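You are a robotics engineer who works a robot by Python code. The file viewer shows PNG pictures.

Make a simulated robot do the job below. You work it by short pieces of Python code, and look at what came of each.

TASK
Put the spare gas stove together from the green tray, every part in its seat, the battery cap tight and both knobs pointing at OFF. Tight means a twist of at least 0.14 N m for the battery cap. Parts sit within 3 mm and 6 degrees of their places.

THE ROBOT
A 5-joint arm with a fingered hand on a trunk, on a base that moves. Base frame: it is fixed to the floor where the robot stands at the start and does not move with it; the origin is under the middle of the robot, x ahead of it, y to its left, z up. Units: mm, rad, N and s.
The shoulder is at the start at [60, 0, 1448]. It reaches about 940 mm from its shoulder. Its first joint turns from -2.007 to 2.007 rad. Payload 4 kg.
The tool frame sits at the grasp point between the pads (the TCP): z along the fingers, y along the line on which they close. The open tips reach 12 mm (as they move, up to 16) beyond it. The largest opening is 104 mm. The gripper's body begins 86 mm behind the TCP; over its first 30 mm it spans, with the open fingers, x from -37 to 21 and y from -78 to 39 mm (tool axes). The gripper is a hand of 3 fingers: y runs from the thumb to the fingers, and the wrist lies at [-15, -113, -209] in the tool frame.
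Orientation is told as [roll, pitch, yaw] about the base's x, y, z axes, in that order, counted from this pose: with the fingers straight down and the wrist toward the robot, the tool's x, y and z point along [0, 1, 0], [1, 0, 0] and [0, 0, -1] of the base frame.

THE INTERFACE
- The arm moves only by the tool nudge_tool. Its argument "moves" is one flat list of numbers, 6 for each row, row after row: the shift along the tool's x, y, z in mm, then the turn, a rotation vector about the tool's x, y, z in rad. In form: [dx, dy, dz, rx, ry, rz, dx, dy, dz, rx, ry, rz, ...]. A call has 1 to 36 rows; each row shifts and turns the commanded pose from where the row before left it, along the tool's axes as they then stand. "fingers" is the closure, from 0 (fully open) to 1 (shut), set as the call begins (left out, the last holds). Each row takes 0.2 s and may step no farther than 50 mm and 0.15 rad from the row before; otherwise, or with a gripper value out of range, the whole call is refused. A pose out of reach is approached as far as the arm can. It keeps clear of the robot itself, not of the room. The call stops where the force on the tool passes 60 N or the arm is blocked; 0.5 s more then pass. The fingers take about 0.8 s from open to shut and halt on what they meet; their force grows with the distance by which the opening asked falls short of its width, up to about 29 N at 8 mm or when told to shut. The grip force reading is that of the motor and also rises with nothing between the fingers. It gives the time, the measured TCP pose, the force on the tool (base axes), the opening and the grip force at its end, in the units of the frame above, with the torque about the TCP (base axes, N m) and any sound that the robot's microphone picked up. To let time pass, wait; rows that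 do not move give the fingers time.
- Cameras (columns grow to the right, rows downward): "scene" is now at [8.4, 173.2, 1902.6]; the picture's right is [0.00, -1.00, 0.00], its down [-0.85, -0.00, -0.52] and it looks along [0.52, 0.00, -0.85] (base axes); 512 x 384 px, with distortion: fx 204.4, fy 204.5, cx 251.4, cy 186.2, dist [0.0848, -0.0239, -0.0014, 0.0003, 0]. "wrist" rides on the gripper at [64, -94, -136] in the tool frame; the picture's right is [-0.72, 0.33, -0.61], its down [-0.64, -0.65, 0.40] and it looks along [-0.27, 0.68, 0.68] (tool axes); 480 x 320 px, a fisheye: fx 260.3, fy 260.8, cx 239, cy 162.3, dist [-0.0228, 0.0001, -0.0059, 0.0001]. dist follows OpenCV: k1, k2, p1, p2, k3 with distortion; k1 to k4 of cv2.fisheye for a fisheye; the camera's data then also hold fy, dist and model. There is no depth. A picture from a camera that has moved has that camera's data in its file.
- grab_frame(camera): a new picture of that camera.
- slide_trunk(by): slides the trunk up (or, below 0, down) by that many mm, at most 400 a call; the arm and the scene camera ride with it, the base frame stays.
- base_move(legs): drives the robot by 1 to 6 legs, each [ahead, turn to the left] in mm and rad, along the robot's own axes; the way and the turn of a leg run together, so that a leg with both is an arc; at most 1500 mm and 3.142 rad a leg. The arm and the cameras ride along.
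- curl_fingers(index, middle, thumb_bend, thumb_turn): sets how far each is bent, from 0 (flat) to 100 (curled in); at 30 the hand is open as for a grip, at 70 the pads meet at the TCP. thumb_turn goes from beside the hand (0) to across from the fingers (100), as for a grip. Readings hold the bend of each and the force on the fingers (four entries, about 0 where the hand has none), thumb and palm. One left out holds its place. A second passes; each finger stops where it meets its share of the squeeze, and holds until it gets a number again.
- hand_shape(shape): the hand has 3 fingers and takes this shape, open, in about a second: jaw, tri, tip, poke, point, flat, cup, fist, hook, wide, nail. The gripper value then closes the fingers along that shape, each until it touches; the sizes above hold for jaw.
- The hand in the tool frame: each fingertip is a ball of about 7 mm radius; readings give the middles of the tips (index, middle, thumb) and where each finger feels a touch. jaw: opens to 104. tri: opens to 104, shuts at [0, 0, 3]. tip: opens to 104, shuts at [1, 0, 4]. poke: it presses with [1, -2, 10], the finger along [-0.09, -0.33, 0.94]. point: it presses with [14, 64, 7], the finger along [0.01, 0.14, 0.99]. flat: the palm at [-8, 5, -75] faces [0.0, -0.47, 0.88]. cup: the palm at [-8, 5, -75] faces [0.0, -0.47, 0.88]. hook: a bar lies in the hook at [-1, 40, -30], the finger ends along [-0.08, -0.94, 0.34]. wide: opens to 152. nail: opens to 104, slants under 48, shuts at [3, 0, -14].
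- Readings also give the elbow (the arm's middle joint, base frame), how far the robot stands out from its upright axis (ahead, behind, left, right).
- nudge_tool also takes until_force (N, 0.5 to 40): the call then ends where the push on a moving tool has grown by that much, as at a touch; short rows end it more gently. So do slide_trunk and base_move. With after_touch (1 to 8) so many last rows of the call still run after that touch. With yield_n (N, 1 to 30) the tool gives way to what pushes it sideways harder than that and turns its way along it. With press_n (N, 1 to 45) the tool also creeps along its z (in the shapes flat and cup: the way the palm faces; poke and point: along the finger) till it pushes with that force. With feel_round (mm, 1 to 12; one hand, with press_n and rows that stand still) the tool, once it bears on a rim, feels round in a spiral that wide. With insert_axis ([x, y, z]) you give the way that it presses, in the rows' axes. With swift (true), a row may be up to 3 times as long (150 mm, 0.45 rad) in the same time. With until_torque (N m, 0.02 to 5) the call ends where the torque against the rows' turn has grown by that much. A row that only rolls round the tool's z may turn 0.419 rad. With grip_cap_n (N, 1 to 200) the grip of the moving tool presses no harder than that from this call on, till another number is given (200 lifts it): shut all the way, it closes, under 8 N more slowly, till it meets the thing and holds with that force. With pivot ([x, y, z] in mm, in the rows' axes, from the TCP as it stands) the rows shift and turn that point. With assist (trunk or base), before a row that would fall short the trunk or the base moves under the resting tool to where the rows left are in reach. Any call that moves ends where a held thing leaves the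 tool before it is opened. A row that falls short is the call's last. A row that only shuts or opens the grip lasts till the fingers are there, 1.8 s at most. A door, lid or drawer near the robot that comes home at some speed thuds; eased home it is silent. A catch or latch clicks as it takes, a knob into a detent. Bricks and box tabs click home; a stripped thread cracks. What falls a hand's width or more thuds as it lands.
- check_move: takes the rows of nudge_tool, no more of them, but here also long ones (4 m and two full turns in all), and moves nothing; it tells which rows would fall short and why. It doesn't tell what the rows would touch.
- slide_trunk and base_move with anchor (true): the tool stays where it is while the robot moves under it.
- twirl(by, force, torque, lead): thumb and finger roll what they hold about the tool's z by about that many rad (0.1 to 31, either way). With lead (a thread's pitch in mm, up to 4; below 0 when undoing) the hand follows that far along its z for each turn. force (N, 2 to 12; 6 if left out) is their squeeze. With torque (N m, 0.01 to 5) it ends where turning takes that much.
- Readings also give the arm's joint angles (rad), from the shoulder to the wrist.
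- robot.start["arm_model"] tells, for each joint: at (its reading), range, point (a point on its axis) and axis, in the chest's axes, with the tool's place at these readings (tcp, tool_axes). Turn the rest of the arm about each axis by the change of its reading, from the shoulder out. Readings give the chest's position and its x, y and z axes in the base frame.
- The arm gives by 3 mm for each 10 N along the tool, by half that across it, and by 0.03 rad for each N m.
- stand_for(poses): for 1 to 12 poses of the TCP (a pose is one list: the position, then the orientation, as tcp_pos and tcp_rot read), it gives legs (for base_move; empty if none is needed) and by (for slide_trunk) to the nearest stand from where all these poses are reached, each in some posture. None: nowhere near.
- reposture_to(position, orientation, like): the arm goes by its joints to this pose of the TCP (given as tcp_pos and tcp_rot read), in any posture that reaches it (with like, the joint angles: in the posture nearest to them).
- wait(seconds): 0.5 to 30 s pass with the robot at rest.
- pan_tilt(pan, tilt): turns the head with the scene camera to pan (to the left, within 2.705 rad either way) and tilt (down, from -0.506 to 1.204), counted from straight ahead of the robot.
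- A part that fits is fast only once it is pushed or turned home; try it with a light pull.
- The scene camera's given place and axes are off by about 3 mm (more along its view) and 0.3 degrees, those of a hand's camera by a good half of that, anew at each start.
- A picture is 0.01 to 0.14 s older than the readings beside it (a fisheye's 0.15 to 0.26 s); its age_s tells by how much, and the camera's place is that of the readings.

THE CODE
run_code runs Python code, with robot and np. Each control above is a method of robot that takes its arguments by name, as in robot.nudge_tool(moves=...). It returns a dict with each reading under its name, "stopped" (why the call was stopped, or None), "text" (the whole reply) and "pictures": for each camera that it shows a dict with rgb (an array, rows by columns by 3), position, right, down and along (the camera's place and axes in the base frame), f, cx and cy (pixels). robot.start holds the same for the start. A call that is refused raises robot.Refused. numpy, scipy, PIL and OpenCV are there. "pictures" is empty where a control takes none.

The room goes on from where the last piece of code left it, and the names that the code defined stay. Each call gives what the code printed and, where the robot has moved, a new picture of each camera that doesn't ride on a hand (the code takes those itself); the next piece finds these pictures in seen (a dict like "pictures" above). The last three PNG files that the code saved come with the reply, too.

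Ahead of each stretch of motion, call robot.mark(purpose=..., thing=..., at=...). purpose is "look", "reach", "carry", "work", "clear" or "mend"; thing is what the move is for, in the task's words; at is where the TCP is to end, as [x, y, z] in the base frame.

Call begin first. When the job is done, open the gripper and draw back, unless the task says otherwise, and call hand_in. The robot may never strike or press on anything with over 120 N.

Request:
begin()

```text
The code runs in /workdir/runs/start0.
time: 0.0
tcp_pos: [335.3, 19.6, 1019.9]
tcp_rot: [0.007, 0.002, 0.006]
contact_force: [0.0, 0.2, 0.7]
wrist_torque: [0.01, 0.02, -0.03]
finger_gap: 103.5
grasp_force: 0.1
shape: jaw
bend: [30.0, 30.0, 30.0, 97.0]
finger forces: [0.1, 0.1, 0.0, 0.0, 0.1, 0.0]
fingertips: [[5.6, 58.4, 3.2], [-11.4, 60.2, 3.4], [-0.2, -58.3, 2.4]]
joint angles: [-0.014, 1.176, 0.0, 2.557, 0.0, -1.237, 0.01]
elbow: [388.8, 4.3, 1544.6]
trunk travel left (down, up): [-961.0, 29.0]
robot x, y, heading: [-1.4, -3.6, -0.004]
stands out: [457.0, 286.0, 326.0, 326.0]
chest position: [0.2, -0.0, 1448.3]
chest axes: [[1.0, 0.0, 0.0], [0.0, 1.0, -0.0001], [0.0, 0.0001, 1.0]]
head pan, tilt: [0.003, 1.021]
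at 0 s; pictures: scene
```

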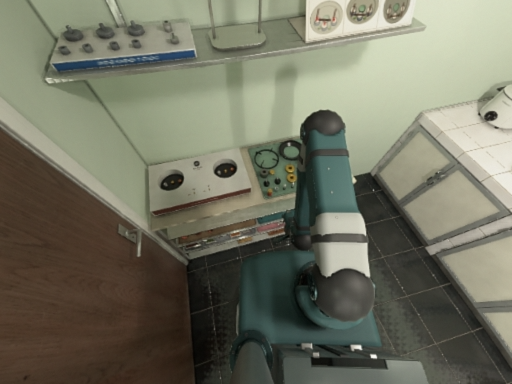

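```python
import numpy as np, cv2
from PIL import Image
s=robot.start
print({k:v for k,v in s.items() if k not in('pictures','text')})
print(s['text'])
p=s['pictures']
for k,v in p.items(): print(k,{a:b for a,b in v.items() if a!='rgb'})
sc=robot.grab_frame(camera='scene'); w=robot.grab_frame(camera='wrist')
print(sc.keys())
print(w['text'])
def save(img,name,scale=3,box=None):
    im=Image.fromarray(img)
    if box: im=im.crop(box)
    im=im.resize((int(im.width*scale),int(im.height*scale)),Image.LANCZOS); im.save(name)
save(sc['pictures']['scene']['rgb'],'a.png',6,(130,120,330,260))
save(w['pictures']['wrist']['rgb'],'b.png',2.5)
print({a:b for a,b in w['pictures']['wrist'].items() if a!='rgb'})
```

```text
{'stopped': None, 'time': 0.0, 'tcp_pos': [335.3, 19.6, 1019.9], 'tcp_rot': [0.007, 0.002, 0.006], 'contact_force': [0.0, 0.2, 0.7], 'wrist_torque': [0.01, 0.02, -0.03], 'finger_gap': 103.5, 'grasp_force': 0.1, 'shape': 'jaw', 'bend': [30.0, 30.0, 30.0, 97.0], 'finger forces': [0.1, 0.1, 0.0, 0.0, 0.1, 0.0], 'fingertips': [[5.6, 58.4, 3.2], [-11.4, 60.2, 3.4], [-0.2, -58.3, 2.4]], 'joint angles': [-0.014, 1.176, 0.0, 2.557, 0.0, -1.237, 0.01], 'elbow': [388.8, 4.3, 1544.6], 'trunk travel left (down, up)': [-961.0, 29.0], 'robot x, y, heading': [-1.4, -3.6, -0.004], 'stands out': [457.0, 286.0, 326.0, 326.0], 'chest position': [0.2, -0.0, 1448.3], 'chest axes': [[1.0, 0.0, 0.0], [0.0, 1.0, -0.0001], [0.0, 0.0001, 1.0]], 'head pan, tilt': [0.003, 1.021], 'arm_model': {'at': [-0.01344, 1.17635, 0.0, 2.55673, 0.0, -1.23709, 0.01117], 'range': [[-1.95477, 1.95477], [-0.31416, 2.70526], [0.0, 0.0], [0.03491, 2.56563], [0.0, 0.0], [-2.00713, 2.00713], [-3.00197, 3.00197]], 'point': [[60.0, -0.1, -99.9], [59.9, -0.1, 0.1], [153.9, 1.1, 39.2], [387.6, 4.3, 96.0], [355.3, 3.9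, -19.0], [220.9, 2.1, -219.2], [263.1, 2.6, -275.1]], 'axis': [[0.0, 0.0001, -1.0], [-0.0135, 0.9999, 0.0001], [0.0, 0.0, 0.0], [-0.0135, 0.9999, 0.0001], [0.0, 0.0, 0.0], [-0.0135, 0.9999, 0.0001], [0.6018, 0.0082, -0.7986]], 'slides': [False, False, False, False, False, False, False], 'tcp': [334.3, 19.1, -428.3], 'tool_axes': [[-0.0046, 1.0, 0.0068], [1.0, 0.0046, 0.0], [0.0, 0.0068, -1.0]]}}
time: 0.0
tcp_pos: [335.3, 19.6, 1019.9]
tcp_rot: [0.007, 0.002, 0.006]
contact_force: [0.0, 0.2, 0.7]
wrist_torque: [0.01, 0.02, -0.03]
finger_gap: 103.5
grasp_force: 0.1
shape: jaw
bend: [30.0, 30.0, 30.0, 97.0]
finger forces: [0.1, 0.1, 0.0, 0.0, 0.1, 0.0]
fingertips: [[5.6, 58.4, 3.2], [-11.4, 60.2, 3.4], [-0.2, -58.3, 2.4]]
joint angles: [-0.014, 1.176, 0.0, 2.557, 0.0, -1.237, 0.01]
elbow: [388.8, 4.3, 1544.6]
trunk travel left (down, up): [-961.0, 29.0]
robot x, y, heading: [-1.4, -3.6, -0.004]
stands out: [457.0, 286.0, 326.0, 326.0]
chest position: [0.2, -0.0, 1448.3]
chest axes: [[1.0, 0.0, 0.0], [0.0, 1.0, -0.0001], [0.0, 0.0001, 1.0]]
head pan, tilt: [0.003, 1.021]
scene {'position': array([   8.4,  173.2, 1902.6]), 'right': array([ 3.5e-03, -1.0e+00,  1.0e-04]), 'down': array([-0.8523, -0.003 , -0.523 ]), 'along': array([ 0.523 ,  0.0018, -0.8523]), 'f': 204.4, 'cx': 251.4, 'cy': 186.2, 'fy': 204.5, 'dist': array([ 0.0848, -0.0239, -0.0014,  0.0003,  0.    ]), 'model': 'radial', 'age_s': 0.047}
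wrist {'position': array([ 240.2,   81.9, 1155.9]), 'right': array([ 0.3279, -0.7222,  0.6089]), 'down': array([-0.6496, -0.6404, -0.4097]), 'along': array([ 0.6858, -0.2612, -0.6792]), 'f': 260.3, 'cx': 239.0, 'cy': 162.3, 'fy': 260.8, 'dist': array([-0.0228,  0.0001, -0.0059,  0.0001]), 'model': 'fisheye', 'age_s': 0.199}
dict_keys(['stopped', 'text', 'taken', 'pictures'])
taken
{'position': array([ 240.2,   81.9, 1155.9]), 'right': array([ 0.3279, -0.7222,  0.6089]), 'down': array([-0.6496, -0.6404, -0.4097]), 'along': array([ 0.6858, -0.2612, -0.6792]), 'f': 260.3, 'cx': 239.0, 'cy': 162.3, 'fy': 260.8, 'dist': array([-0.0228,  0.0001, -0.0059,  0.0001]), 'model': 'fisheye', 'age_s': 0.199}
at 0 s; pictures: a.png, b.png
```

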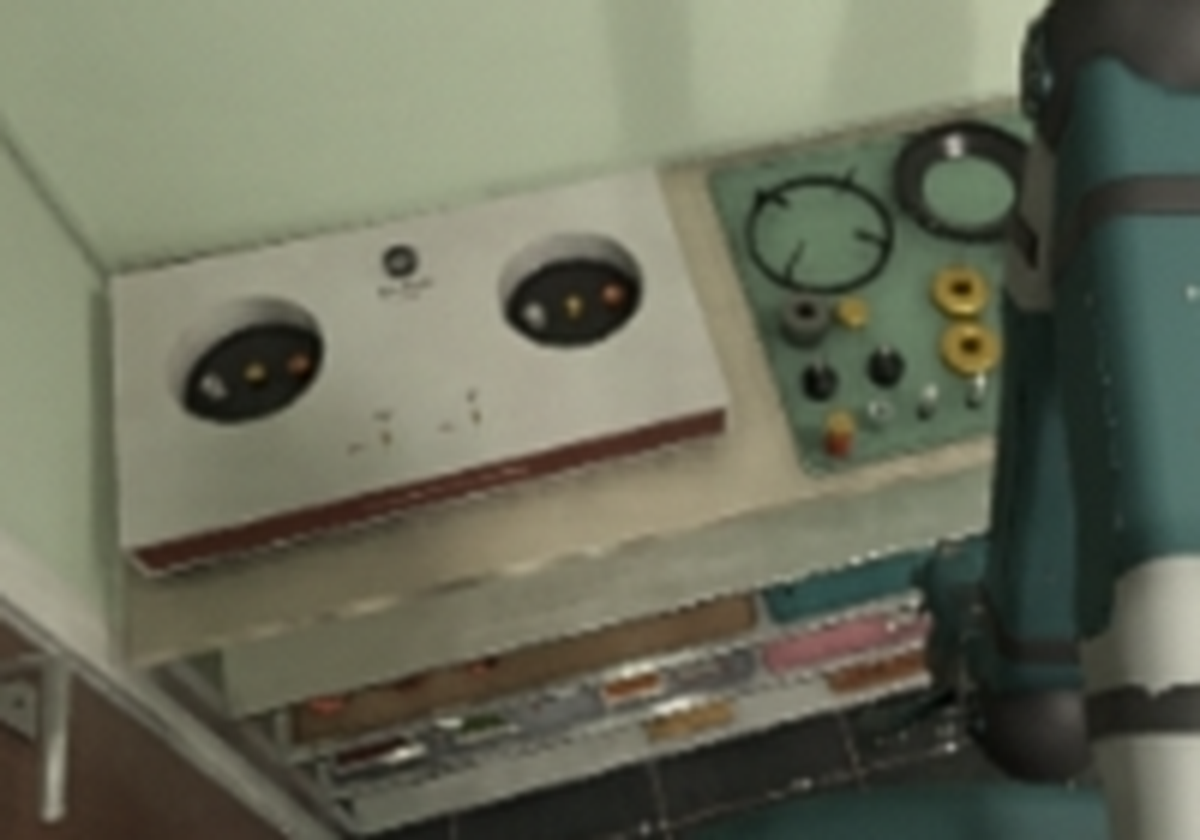

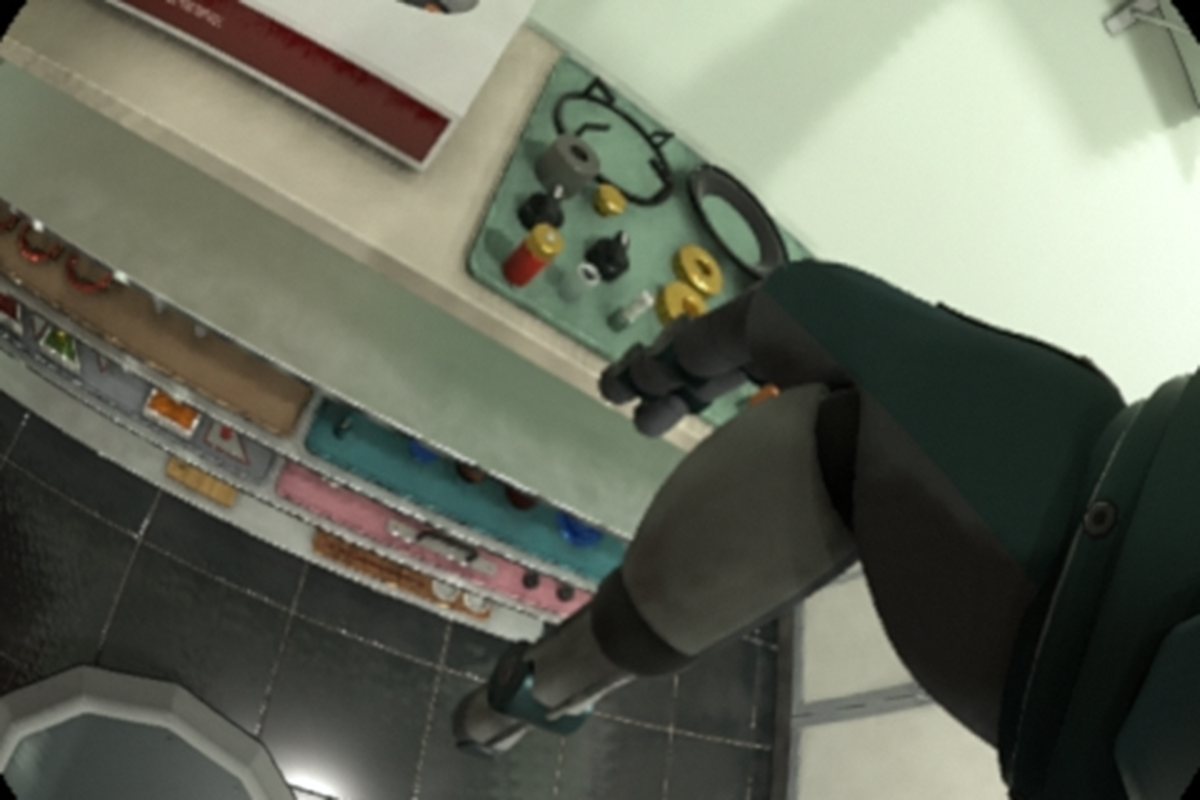

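```python
from scipy.spatial.transform import Rotation as Rot
from scipy.optimize import least_squares
np.set_printoptions(precision=3,suppress=True,linewidth=150)
def camR(c):
    R=np.array([c['right'],c['down'],c['along']],float).T
    u,_,vt=np.linalg.svd(R); return u@vt
def Kof(c): return np.array([[c['f'],0,c['cx']],[0,c.get('fy',c['f']),c['cy']],[0,0,1.]])
def ray(c,uv):
    pt=np.array(uv,float).reshape(-1,1,2)
    if c['model']=='fisheye':
        x=(pt[:,0,0]-c['cx'])/c['f']; y=(pt[:,0,1]-c['cy'])/c['fy']; td=np.hypot(x,y); th=td.copy(); k=c['dist']
        for _ in range(20):
            th=td/(1+k[0]*th**2+k[1]*th**4+k[2]*th**6+k[3]*th**8)
        sN=np.sin(th)/np.maximum(td,1e-9)
        d=np.stack([x*sN,y*sN,np.cos(th)],1)
    else:
        n=cv2.undistortPointsIter(pt,Kof(c),np.array(c['dist'],float),None,None,(3,50,1e-9))[:,0]
        d=np.c_[n,np.ones(len(n))]; d/=np.linalg.norm(d,axis=1)[:,None]
    d=d@camR(c).T
    return d[0] if np.ndim(uv)==1 else d
def proj(c,P):
    Q=(np.atleast_2d(np.array(P,float))-c['position'])@camR(c)
    k=c['dist']
    if c['model']=='fisheye':
        r=np.hypot(Q[:,0],Q[:,1]); th=np.arctan2(r,Q[:,2]); td=th*(1+k[0]*th**2+k[1]*th**4+k[2]*th**6+k[3]*th**8)
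        s_=td/np.maximum(r,1e-9); uv=np.stack([c['cx']+c['f']*Q[:,0]*s_,c['cy']+c['fy']*Q[:,1]*s_],1)
    else:
        x=Q[:,0]/Q[:,2];y=Q[:,1]/Q[:,2];r2=x*x+y*y;g=1+k[0]*r2+k[1]*r2**2+k[4]*r2**3
        uv=np.stack([c['cx']+c['f']*(x*g+2*k[2]*x*y+k[3]*(r2+2*x*x)),c['cy']+c['fy']*(y*g+k[2]*(r2+2*y*y)+2*k[3]*x*y)],1)
    return uv[0] if np.ndim(P)==1 else uv
def onz(c,uv,z):
    d=ray(c,uv); o=np.array(c['position'])
    return o+d*((z-o[2])/d[...,2])[...,None]
def tri(obs):
    A=np.zeros((3,3));b=np.zeros(3)
    for c,uv in obs:
        d=ray(c,uv);M=np.eye(3)-np.outer(d,d);A+=M;b+=M@c['position']
    P=np.linalg.solve(A,b)
    return P,[np.round(proj(c,P)-np.array(uv),1) for c,uv in obs]
S0=sc['pictures']['scene'];W0=w['pictures']['wrist']
def s6(x,y): return ((x+.5)/6-.5+130,(y+.5)/6-.5+120)
def w25(x,y): return ((x+.5)/2.5-.5,(y+.5)/2.5-.5)
for n,a,b in [('stove FR top',(724,405),(457,120)),('tray FL',(808,470),(470,270)),('tray BL',(710,175),(563,58)),('batt top',(840,422),(547,240)),('grey top',(806,312),(578,153)),('ycap',(851,311),(611,198)),('yring1',(962,289),(703,267)),('white',(878,412),(589,273))]:
    print(n,*tri([(S0,s6(*a)),(W0,w25(*b))]))
save(S0['rgb'],'a.png',2.5)
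```

```text
stove FR top [624.655 177.829 892.114] [array([ 0.7, -0.3]), array([-2.4, -0.8])]
tray FL [586.581  95.674 828.944] [array([ 0.5, -0.1]), array([-1.5, -0.8])]
tray BL [972.504 198.697 827.979] [array([ 0.3, -0.1]), array([-0.6, -0.3])]
batt top [613.438  67.748 876.197] [array([ 0.3, -0. ]), array([-0.8, -0.5])]
grey top [749.531  97.04  868.811] [array([ 0.2, -0. ]), array([-0.4, -0.3])]
ycap [765.102  47.299 848.908] [array([ 0.3, -0. ]), array([-0.7, -0.5])]
yring1 [793.194 -68.958 849.73 ] [array([-0.1, -0. ]), array([0.1, 0.2])]
white [629.242  28.328 868.465] [array([0.4, 0. ]), array([-1. , -0.9])]
at 0 s; pictures: a.png
```

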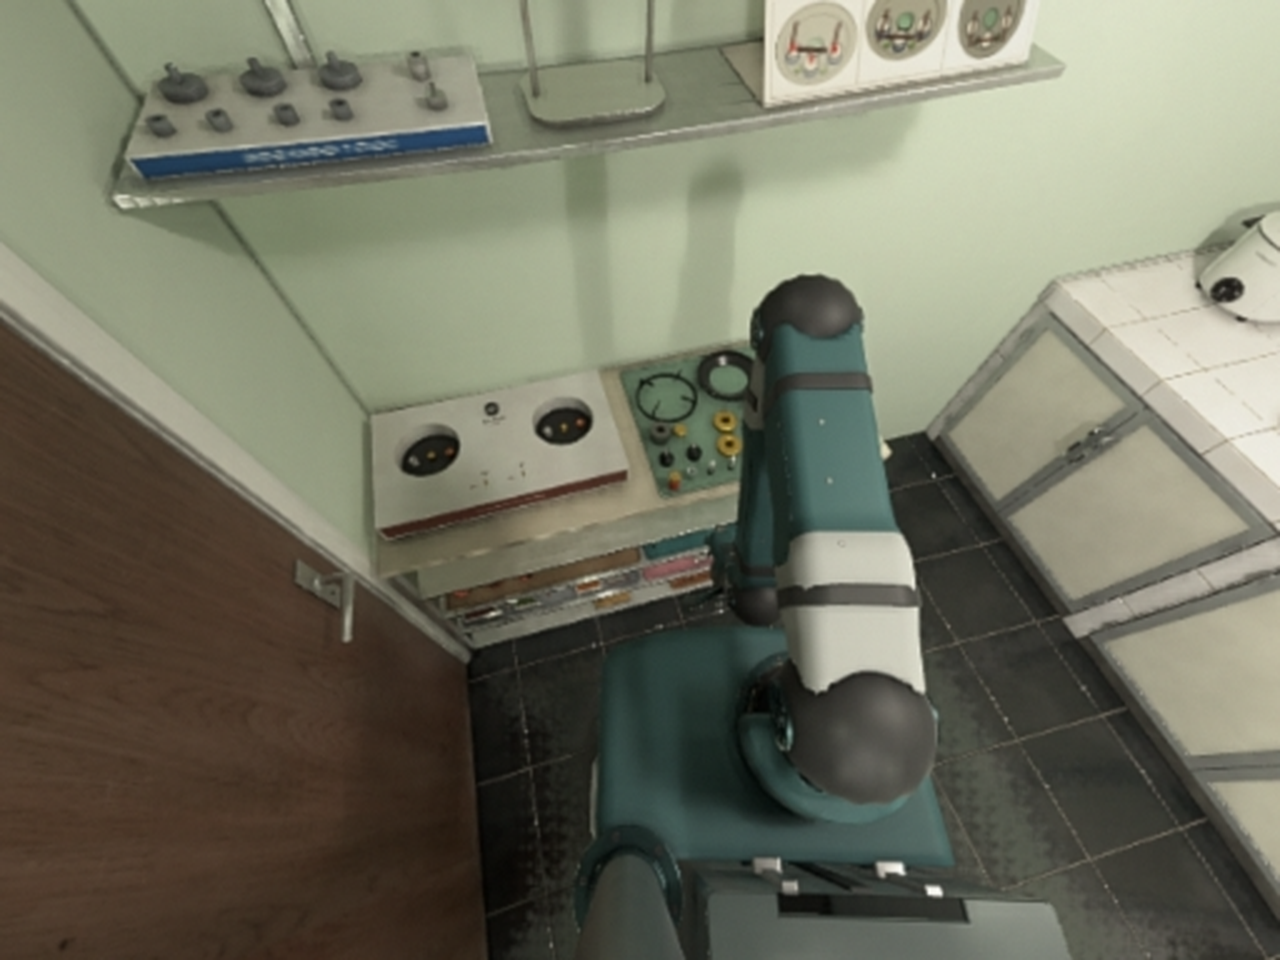

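```python
for n,a in [('FR',(724,405)),('FL',(125,553)),('BL',(110,276)),('BR',(655,168)),('wellL',(248,360)),('wellR',(571,290)),('batt',(400,261)),('spL',(386,436)),('spR',(477,415))]:
    print(n,onz(S0,s6(*a),892))
for n,a in [('benchFL',(130,665)),('benchF',(990,445)),('ring',(820,235)),('drip',(965,182))]:
    print(n,onz(S0,s6(*a),825))
def s25(x,y): return ((x+.5)/2.5-.5,(y+.5)/2.5-.5)
print('bench right',onz(S0,s25(890,455),822))
for z in (1400,1500,1550,1600):
    print(z,[onz(S0,s25(*a),z) for a in [(115,200),(1062,65),(1035,47),(560,68)]])
print('door handle',[onz(S0,s25(348,578),z) for z in (1000,1050)])
print('floor', [onz(S0,s25(*a),0) for a in [(470,658),(930,432),(485,900),(1170,800)]])
AM=robot.start['arm_model']
JI=[0,1,3,5,6]
def fk_chest(q):
    T=np.eye(4)
    for j,qq in zip(JI,q):
        ax=np.array(AM['axis'][j]);ax/=np.linalg.norm(ax);p=np.array(AM['point'][j])
        R=Rot.from_rotvec(ax*(qq-AM['at'][j])).as_matrix()
        M=np.eye(4);M[:3,:3]=R;M[:3,3]=p-R@p
        T=T@M
    H=np.eye(4);H[:3,:3]=np.array(AM['tool_axes']).T;H[:3,3]=AM['tcp']
    return T@H
R0=np.array([[0,1,0],[1,0,0],[0,0,-1.]]).T
def Rof(rpy): return Rot.from_euler('xyz',rpy).as_matrix()@R0
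def rpyof(R): return Rot.from_matrix(R@R0.T).as_euler('xyz')
print(Rof(robot.start['tcp_rot']))
print(fk_chest([0,1.176,2.557,-1.237,0]))
```

```text
FR [622.518 181.934 892.   ]
FL [467.616 709.302 892.   ]
BL [772.112 802.174 892.   ]
BR [924.002 258.994 892.   ]
wellL [671.919 645.9   892.   ]
wellR [759.18 338.94 892.  ]
batt [794.823 517.031 892.   ]
spL [587.062 500.652 892.   ]
spR [610.437 418.028 892.   ]
benchFL [389.232 711.534 825.   ]
benchF [617.127 -84.935 825.   ]
ring [886.37   76.369 825.   ]
drip [963.734 -92.445 825.   ]
bench right [ 705.757 -466.924  822.   ]
1400 [array([ 794.514,  970.026, 1400.   ]), array([1241.061, -671.199, 1400.   ]), array([1320.378, -649.316, 1400.   ]), array([1268.68,  319.12, 1400.  ])]
1500 [array([ 638.104,  811.485, 1500.   ]), array([ 995.804, -503.193, 1500.   ]), array([1059.339, -485.663, 1500.   ]), array([1017.928,  290.087, 1500.   ])]
1550 [array([ 559.9  ,  732.215, 1550.   ]), array([ 873.175, -419.19 , 1550.   ]), array([ 928.82 , -403.837, 1550.   ]), array([ 892.552,  275.571, 1550.   ])]
1600 [array([ 481.695,  652.944, 1600.   ]), array([ 750.547, -335.187, 1600.   ]), array([ 798.301, -322.011, 1600.   ]), array([ 767.176,  261.054, 1600.   ])]
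door handle [array([ 325.701,  677.148, 1000.   ]), array([ 308.124,  649.231, 1050.   ])]
floor [array([385.779, 732.21 ,   0.   ]), array([ 1357.454, -1155.454,     0.   ]), array([-244.269,  574.362,    0.   ]), array([   16.328, -1431.591,     0.   ])]
[[-0.006  1.    -0.002]
 [ 1.     0.006  0.007]
 [ 0.007 -0.002 -1.   ]]
[[  -0.       1.       0.     334.386]
 [   1.       0.       0.      15.018]
 [   0.       0.      -1.    -428.303]
 [   0.       0.       0.       1.   ]]
at 0 s; pictures: none, as the robot has not moved
```

```python
def avg(cam,n=6):
    fr=[robot.grab_frame(camera=cam)['pictures'][cam] for _ in range(n)]
    c=dict(fr[-1]); c['rgb']=np.clip(np.mean([f['rgb'].astype(float) for f in fr],0)+.5,0,255).astype(np.uint8); return c
S0=avg('scene');W0=avg('wrist')
save(S0['rgb'],'a.png',8,(285,0,435,60))
save(W0['rgb'],'b.png',7,(180,10,340,180))
print('base front',[onz(S0,s25(*a),z) for a in [(610,650),(750,628),(600,860),(950,865)] for z in (250,)])
```

```text
base front [array([357.282, 233.748, 250.   ]), array([ 426.587, -205.322,  250.   ]), array([-138.712,  246.256,  250.   ]), array([-132.739, -620.124,  250.   ])]
at 0 s; pictures: a.png, b.png
```

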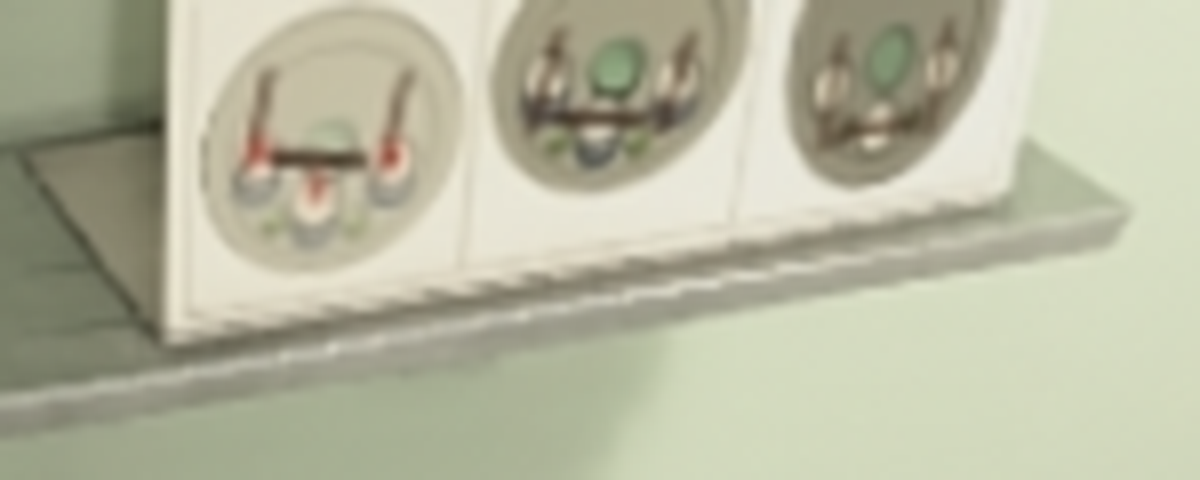

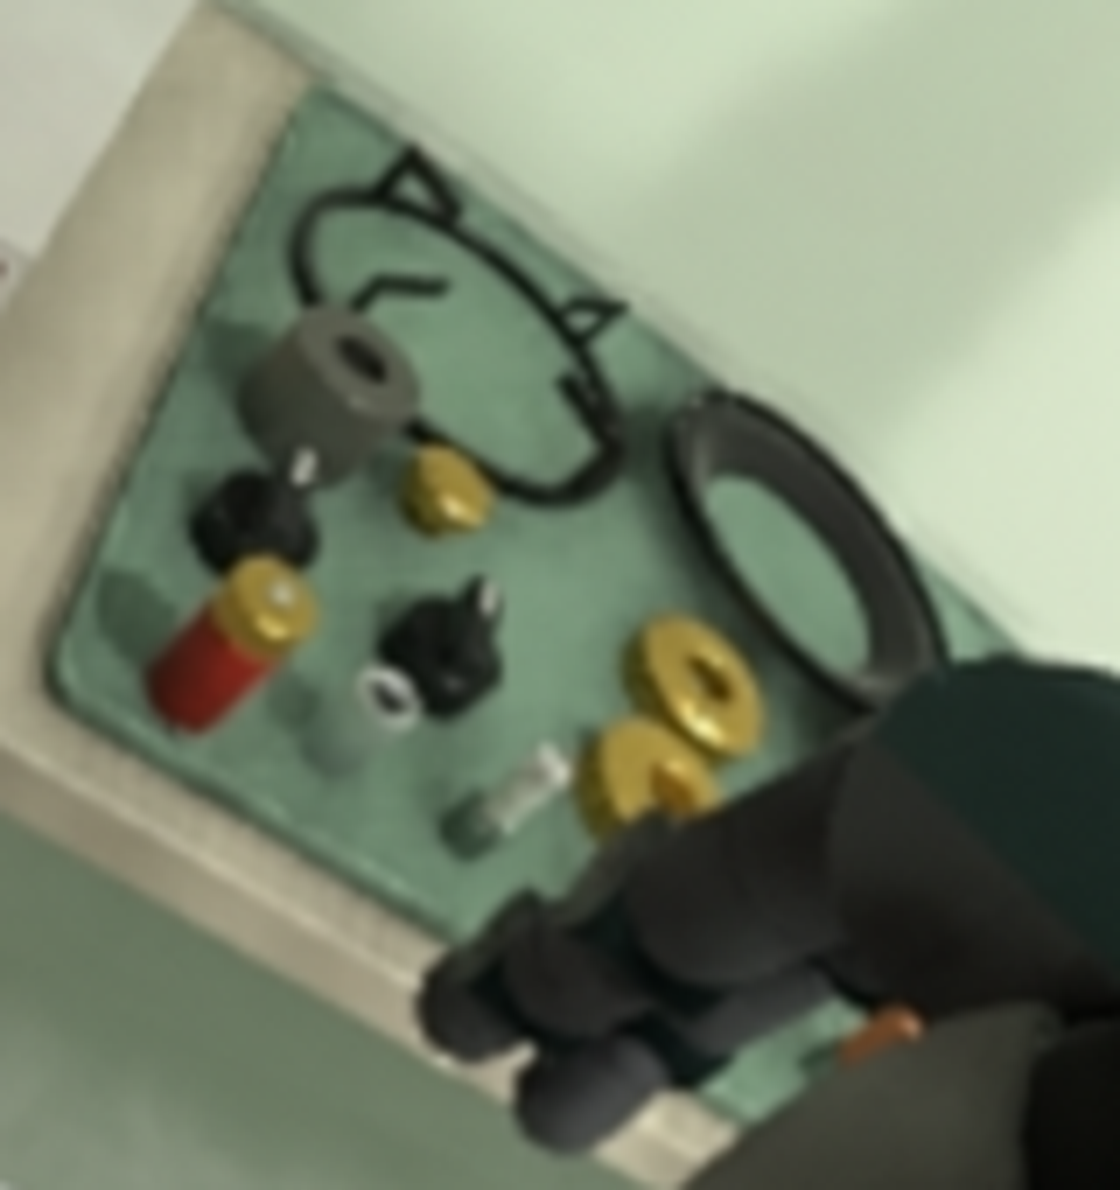

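```python
for z in (150,250,350):
    print(z,[onz(W0,w25(*a),z) for a in [(90,668),(175,683),(260,745),(300,798),(0,705)]])
TH=0.286
Aax=np.array([np.cos(TH),np.sin(TH),0]);Bax=np.array([-np.sin(TH),np.cos(TH),0])
def ab(P): P=np.array(P,float); return np.stack([P@Aax,P@Bax,P[...,2]],-1)
def xyz(a,b,z): return a*Aax+b*Bax+np.array([0,0,z])
print('shelves below',ab(onz(W0,w25(540,640),100)),ab(onz(W0,w25(630,540),740)))
ST={'r':robot.start}
def upd(r):
    if 'tcp_pos' in r: ST['r']=r
    return r
def cur():
    r=ST['r']; return np.array(r['tcp_pos'],float),Rof(r['tcp_rot'])
def chestT(r=None):
    r=r or ST['r'];T=np.eye(4);T[:3,:3]=np.array(r['chest axes']).T;T[:3,3]=r['chest position'];return T
def qcur(): return np.array(ST['r']['joint angles'])[JI]
def fk(q,C=None): return (chestT() if C is None else C)@fk_chest(q)
LO=np.array([AM['range'][j][0] for j in JI]);HI=np.array([AM['range'][j][1] for j in JI])
PD=1.176+2.557-1.237
def ik(P,pitch=0,roll=0,C=None,q0=None):
    # pitch>0: fingers lean forward (away from the robot)
    def full(x): return np.array([x[0],x[1],x[2],PD-pitch-x[1]-x[2],roll])
    x0=np.array([0,1.0,1.5]) if q0 is None else np.array(q0[:3])
    s=least_squares(lambda x:fk(full(x),C)[:3,3]-P,np.clip(x0,LO[:3]+1e-3,HI[:3]-1e-3),bounds=(LO[:3],HI[:3]))
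    q=full(s.x); return q,fk(q,C),np.linalg.norm(s.fun)
C=np.eye(4);C[:3,:3]=Rot.from_euler('z',TH).as_matrix();C[:3,3]=xyz(195,-30,1170)
for n,p in [('wellL',(826,430,880)),('wellL',(826,430,1020)),('batt',(908,272,900)),('drip',(900,-360,840)),('far',(900,-520,840)),('near',(607,-108,860)),('near',(607,-108,1000))]:
    q,T,e=ik(xyz(*p),C=C);print(n,q,round(e,1))
```

```text
150 [array([207.767, 193.818, 150.   ]), array([277.198,  78.854, 150.   ]), array([276.675, -73.357, 150.   ]), array([ 237.949, -163.824,  150.   ]), array([ 56.736, 278.19 , 150.   ])]
250 [array([210.991, 182.691, 250.   ]), array([273.52 ,  79.156, 250.   ]), array([273.049, -57.923, 250.   ]), array([ 238.173, -139.396,  250.   ]), array([ 74.975, 258.676, 250.   ])]
350 [array([214.216, 171.565, 350.   ]), array([269.842,  79.459, 350.   ]), array([269.423, -42.488, 350.   ]), array([ 238.397, -114.967,  350.   ]), array([ 93.214, 239.162, 350.   ])]
shelves below [ 574.872 -620.395  100.   ] [ 492.889 -313.597  740.   ]
wellL [-0.658  1.119  1.138  0.24   0.   ] 0.0
wellL [-0.658  0.886  1.154  0.457  0.   ] 0.0
batt [-0.412  1.038  1.236  0.221  0.   ] 0.0
drip [0.494 1.177 1.152 0.167 0.   ] 0.0
far [0.668 1.633 0.215 0.648 0.   ] 8.8
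near [ 0.259  0.622  2.566 -0.691  0.   ] 2.6
near [ 0.258  0.077  2.566 -0.146  0.   ] 19.3
at 0 s; pictures: none, as the robot has not moved
```

```python
def show(r,extra=()):
    p=np.array(r['tcp_pos'])
    print('t',r['time'],'stop',r['stopped'],'| ab',ab(p).round(1),'rot',r['tcp_rot'],'F',r['contact_force'],'T',r['wrist_torque'],'gap',r['finger_gap'],'gf',r['grasp_force'],'ff',r['finger forces'])
    known={'stopped','time','tcp_pos','tcp_rot','contact_force','wrist_torque','finger_gap','grasp_force','shape','bend','finger forces','fingertips','joint angles','elbow','trunk travel left (down, up)','robot x, y, heading','stands out','chest position','chest axes','head pan, tilt','text','pictures','arm_model'}
    for k in r:
        if k not in known or k in extra: print('   ',k,r[k])
def Rdown(P,pitch=0,roll=0):
    C=chestT()
    q=np.array([0,1.0,1.5,PD-pitch-2.5,roll]);T=fk_chest(q)
    lat=T[1,3]
    d=(np.linalg.inv(C)@np.r_[P,1])[:2]-np.array([60,-0.1])
    yaw=np.arctan2(d[1],d[0])-np.arcsin(lat/np.linalg.norm(d))
    return C[:3,:3]@Rot.from_euler('z',yaw).as_matrix()@T[:3,:3]
def pr_cur():
    q=qcur(); return PD-q[1]-q[2]-q[3],q[4]
def rows_from(poses,start=None):
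    p,R=start or cur(); out=[]
    for P,Q in poses:
        out+=list(R.T@(P-p))+list(Rot.from_matrix(R.T@Q).as_rotvec()); p,R=P,Q
    return [float(round(x,5)) for x in out]
def path_pts(pts,step=40,rad=40,ease=True):
    pts=[np.array(p,float) for p in pts]; dense=[pts[0]]
    for i in range(1,len(pts)-1):
        a,b,c=pts[i-1:i+2]; l1=np.linalg.norm(b-a);l2=np.linalg.norm(c-b);r=min(rad,l1*.5,l2*.5)
        s_=b+(a-b)/l1*r;e=b+(c-b)/l2*r
        for t in np.linspace(0,1,12): dense.append((1-t)**2*s_+2*t*(1-t)*b+t*t*e)
    dense.append(pts[-1]);dense=np.array(dense)
    L=np.r_[0,np.cumsum(np.linalg.norm(np.diff(dense,axis=0),axis=1))];tot=L[-1]
    n=max(1,int(np.ceil(tot/step)))
    if ease and n>=2:
        wt=np.r_[.4,.8,np.ones(max(n-2,0)),.7,.3] if n>=3 else np.array([.6,1,.5])
    else: wt=np.ones(n)
    s_=np.cumsum(wt)/wt.sum()*tot
    return np.stack([np.interp(s_,L,dense[:,k]) for k in range(3)],1),s_/max(tot,1e-9)
def go(*tg,step=40,rad=40,pitch=0,roll=0,ease=True,hold=0,dry=False,quiet=False,**kw):
    p,R=cur(); pts,fr=path_pts([p]+list(tg),step,rad,ease)
    p0,r0=pr_cur()
    poses=[(P,Rdown(P,p0+(pitch-p0)*f,r0+(roll-r0)*f)) for P,f in zip(pts,fr)]
    mv=rows_from(poses)+[0.]*6*hold
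    if dry: return robot.check_move(moves=mv)
    r=upd(robot.nudge_tool(moves=mv,**kw))
    if not quiet: show(r); print('   err',(np.array(r['tcp_pos'])-tg[-1]).round(1))
    return r
print('battery',ab([613.4,67.7,876]))
robot.mark(purpose='reach',thing='battery',at=[613,68,865])
r=upd(robot.base_move(legs=[[163,0.286]]));show(r,['robot x, y, heading','chest position'])
W1=avg('wrist',4)
print(go(xyz(612,-108,1020),dry=True)['text'])
```

```text
battery [ 607.583 -108.101  876.   ]
t 2.0 stop None | ab [ 494.2   -3.5 1020.1] rot [0.008, 0.0, 0.291] F [-0.9, 0.2, 0.7] T [-0.01, -0.05, 0.02] gap 103.5 gf 0.0 ff [0.1, 0.0, 0.1, 0.0, 0.0, 0.0]
    robot x, y, heading [160.9, 21.9, 0.29]
    chest position [160.9, 22.5, 1448.0]
every row is in reach
fingertips at the last pose, as now bent (base frame): [[676.0, 77.0, 1017.0], [678.0, 60.0, 1016.0], [560.0, 67.0, 1018.0]]
at 2 s; pictures: scene
```

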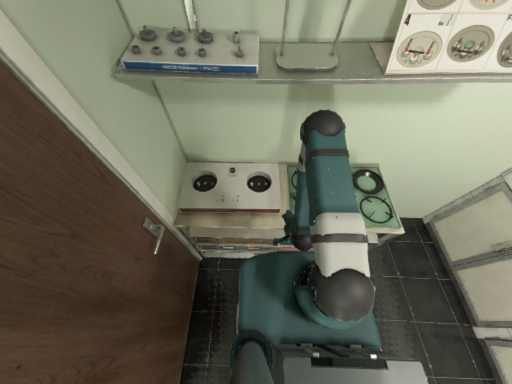

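```python
S1=avg('scene')
save(S1['rgb'],'a.png',6,(170,145,410,245))
save(W1['rgb'],'b.png',3)
save(S1['rgb'],'c.png',7,(372,0,512,90))
```

```text
at 2 s; pictures: a.png, b.png, c.png
```

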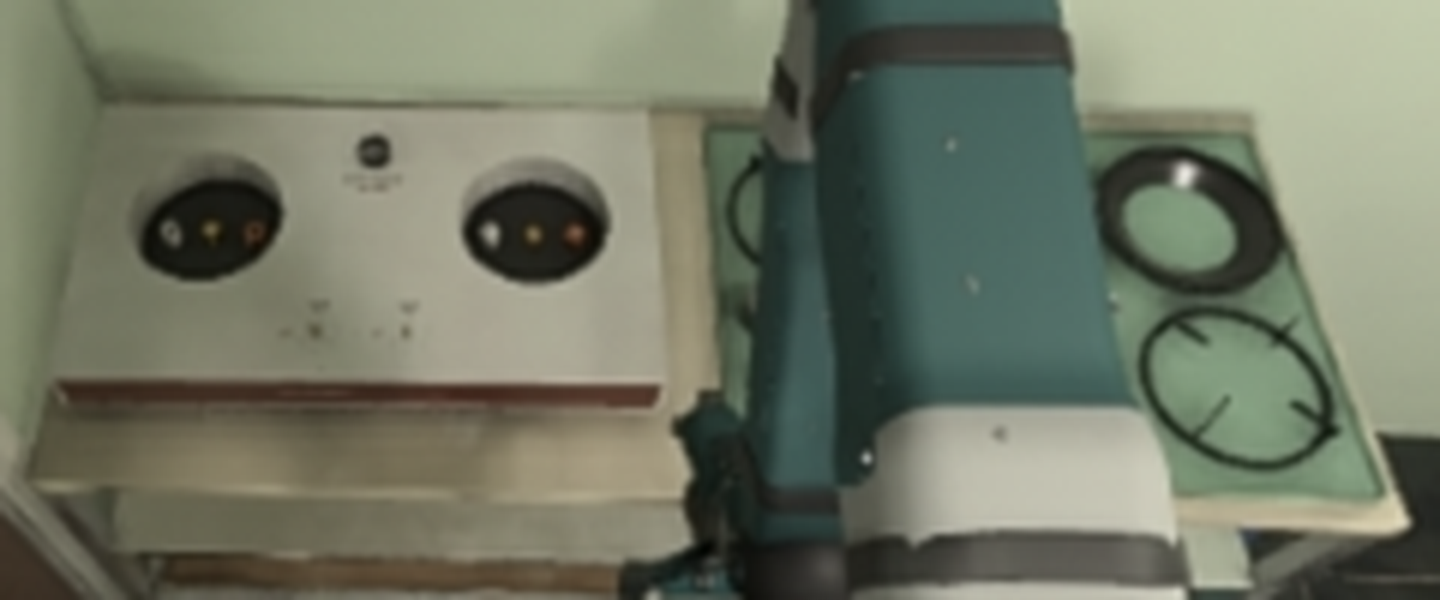

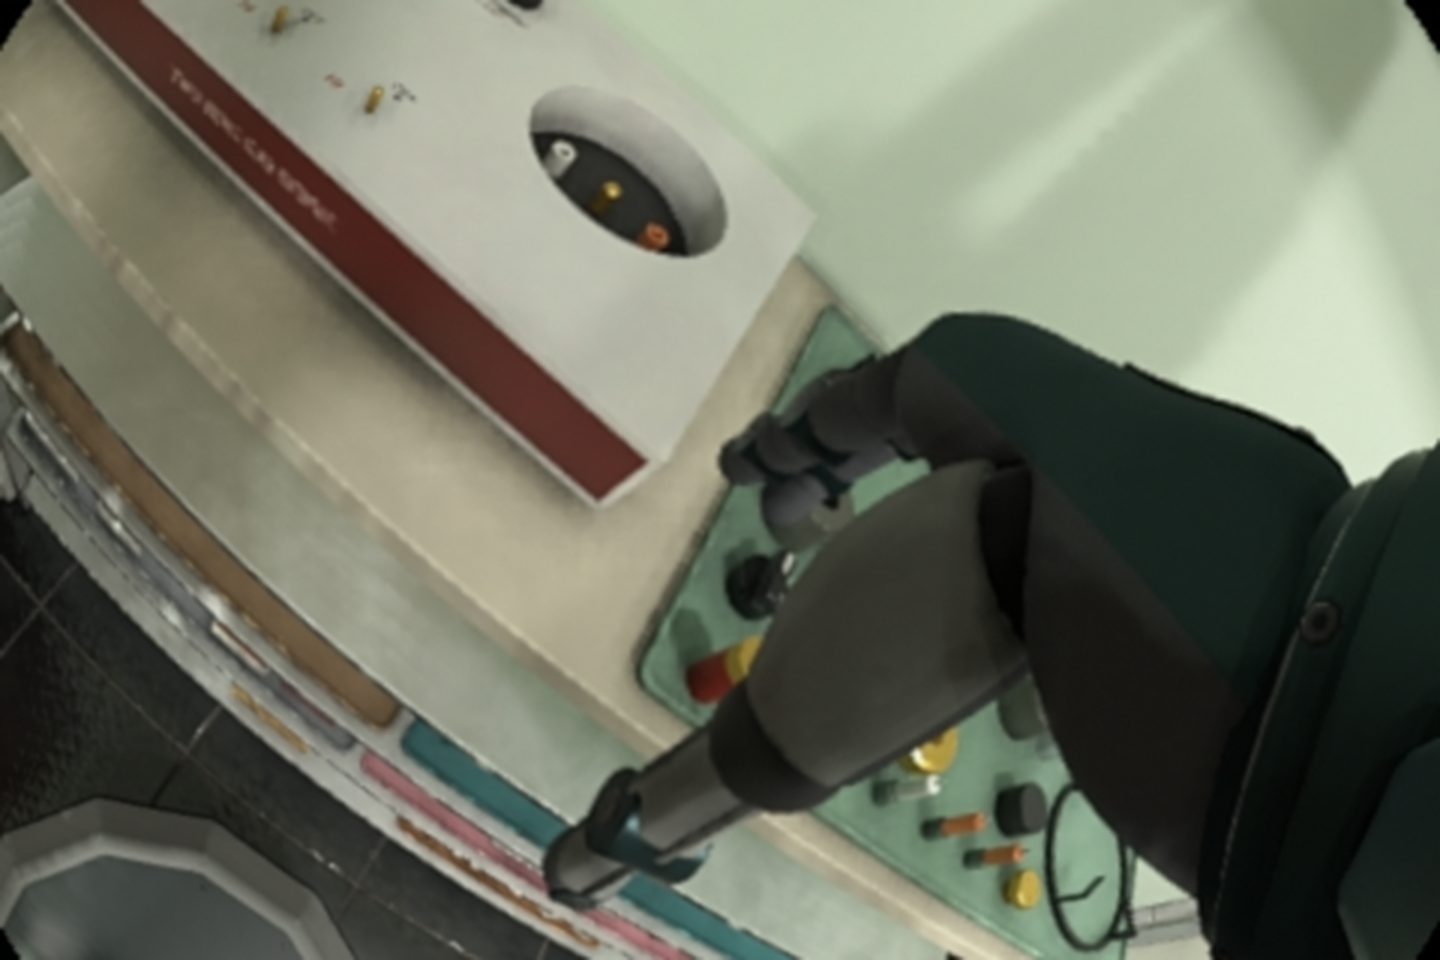

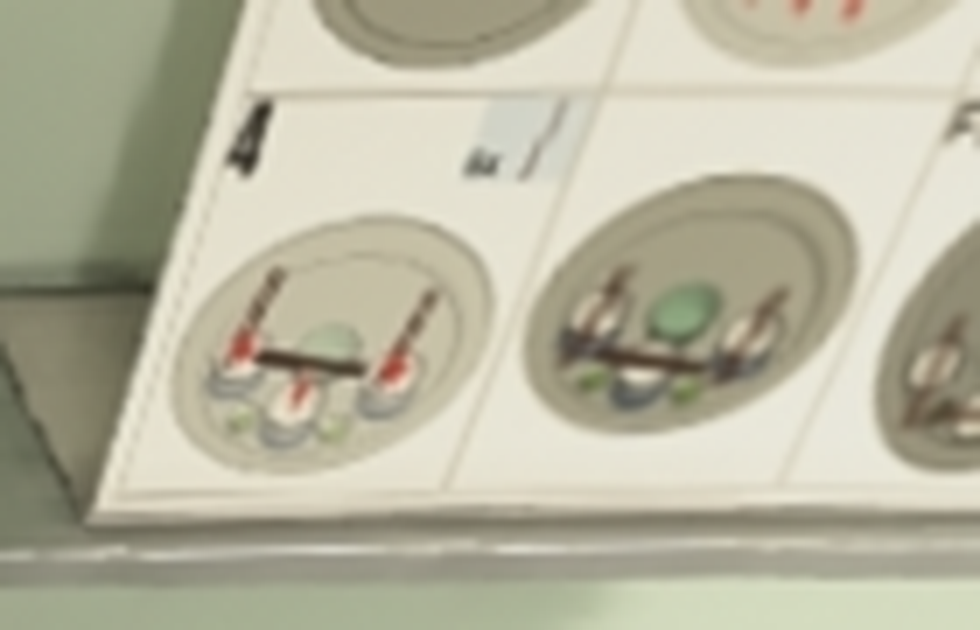

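```python
robot.mark(purpose='reach',thing='battery',at=[613,68,865])
go(xyz(612,-108,1000))
r=upd(robot.slide_trunk(by=-215,anchor=True));show(r,['chest position','joint angles'])
W2=avg('wrist',5);S2=avg('scene')
save(W2['rgb'],'b.png',3)
save(S2['rgb'],'a.png',4,(130,100,450,260))
```

```text
t 3.6 stop None | ab [ 613.3 -108.1 1000.6] rot [-0.002, -0.004, 0.036] F [0.7, 0.0, 0.1] T [0.03, -0.02, 0.02] gap 103.5 gf 0.0 ff [0.0, 0.0, 0.0, 0.0, 0.1, 0.0]
    joints allow a turn about the tool's z of [0.0, 0.0]
   err [1.3 0.3 0.6]
t 7.2 stop None | ab [ 613.6 -107.9 1000.5] rot [0.0, -0.004, 0.036] F [-0.5, 0.3, -0.3] T [0.02, 0.0, 0.0] gap 103.5 gf 0.2 ff [0.0, 0.0, 0.0, 0.0, 0.0, 0.0]
    joint angles [0.251, 0.351, 0.0, 2.506, 0.0, -0.363, 0.0]
    chest position [160.8, 24.4, 1232.8]
at 7 s; pictures: scene, b.png, a.png
```

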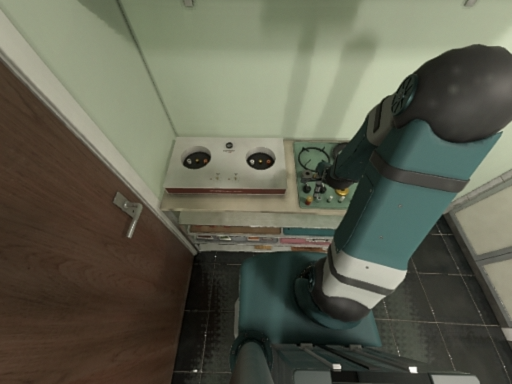

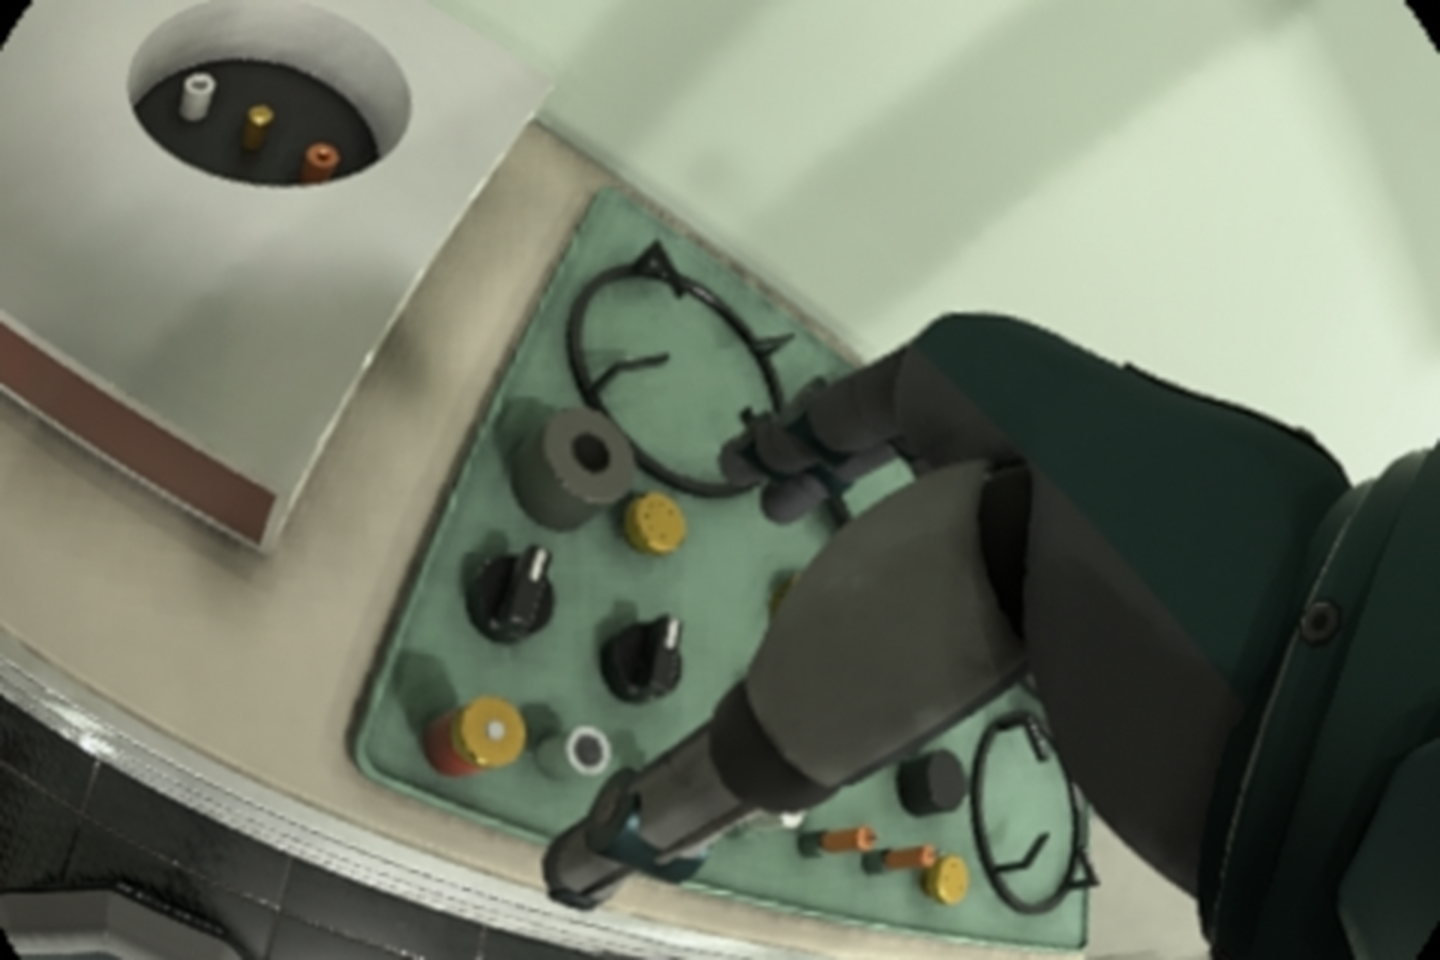

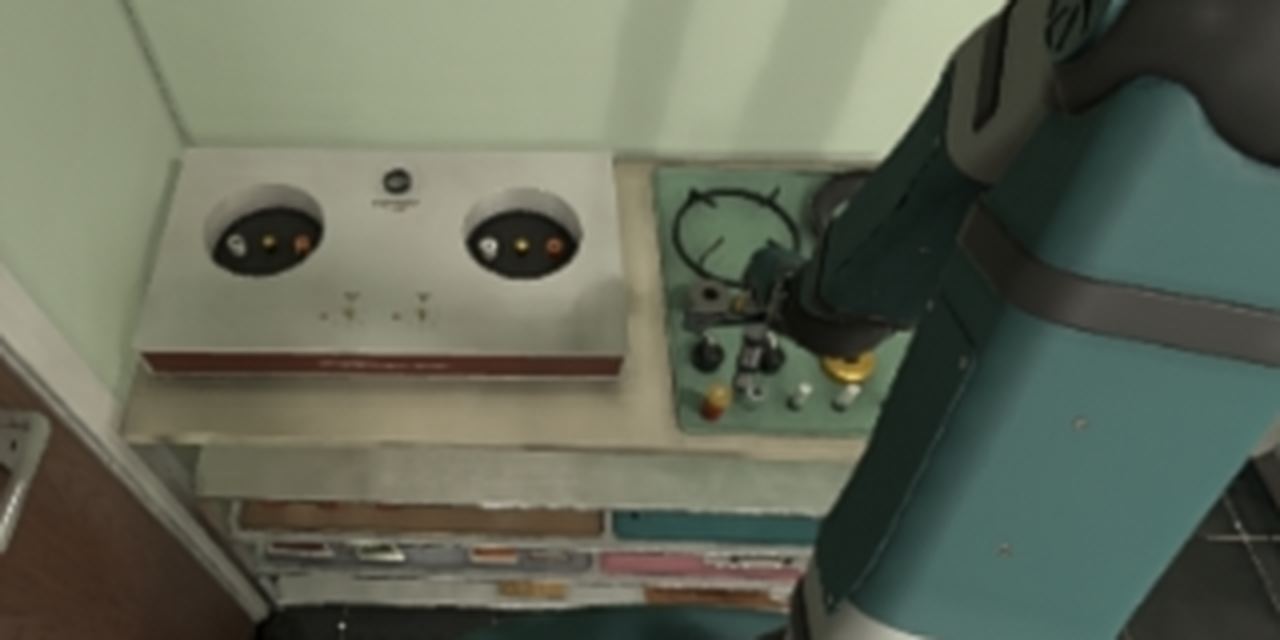

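```python
W2=avg('wrist',12)
def zoom(c,box,name,scale=None,gamma=1.0,grid=True):
    x0,y0,x1,y1=box; scale=scale or int(1100/max(x1-x0,y1-y0))
    im=c['rgb'][y0:y1,x0:x1].astype(float)/255
    im=(im**gamma*255).astype(np.uint8)
    im=cv2.resize(im,None,fx=scale,fy=scale,interpolation=cv2.INTER_CUBIC)
    if grid:
        for x in range((x0//10+1)*10,x1,10):
            X=int((x-x0+.5)*scale);cv2.line(im,(X,0),(X,10),(255,0,0),1);cv2.putText(im,str(x),(X-14,24),0,.45,(255,0,0),1)
        for y in range((y0//10+1)*10,y1,10):
            Y=int((y-y0+.5)*scale);cv2.line(im,(0,Y),(10,Y),(255,0,0),1);cv2.putText(im,str(y),(12,Y+5),0,.45,(255,0,0),1)
    if name: Image.fromarray(im).save(name)
    return im,scale
zoom(W2,(130,170,240,280),'a.png',gamma=.8)
zoom(W2,(35,0,145,70),'b.png',gamma=.8)
zoom(W2,(240,230,375,320),'c.png',gamma=.8);
```

```text
at 7 s; pictures: a.png, b.png, c.png
```

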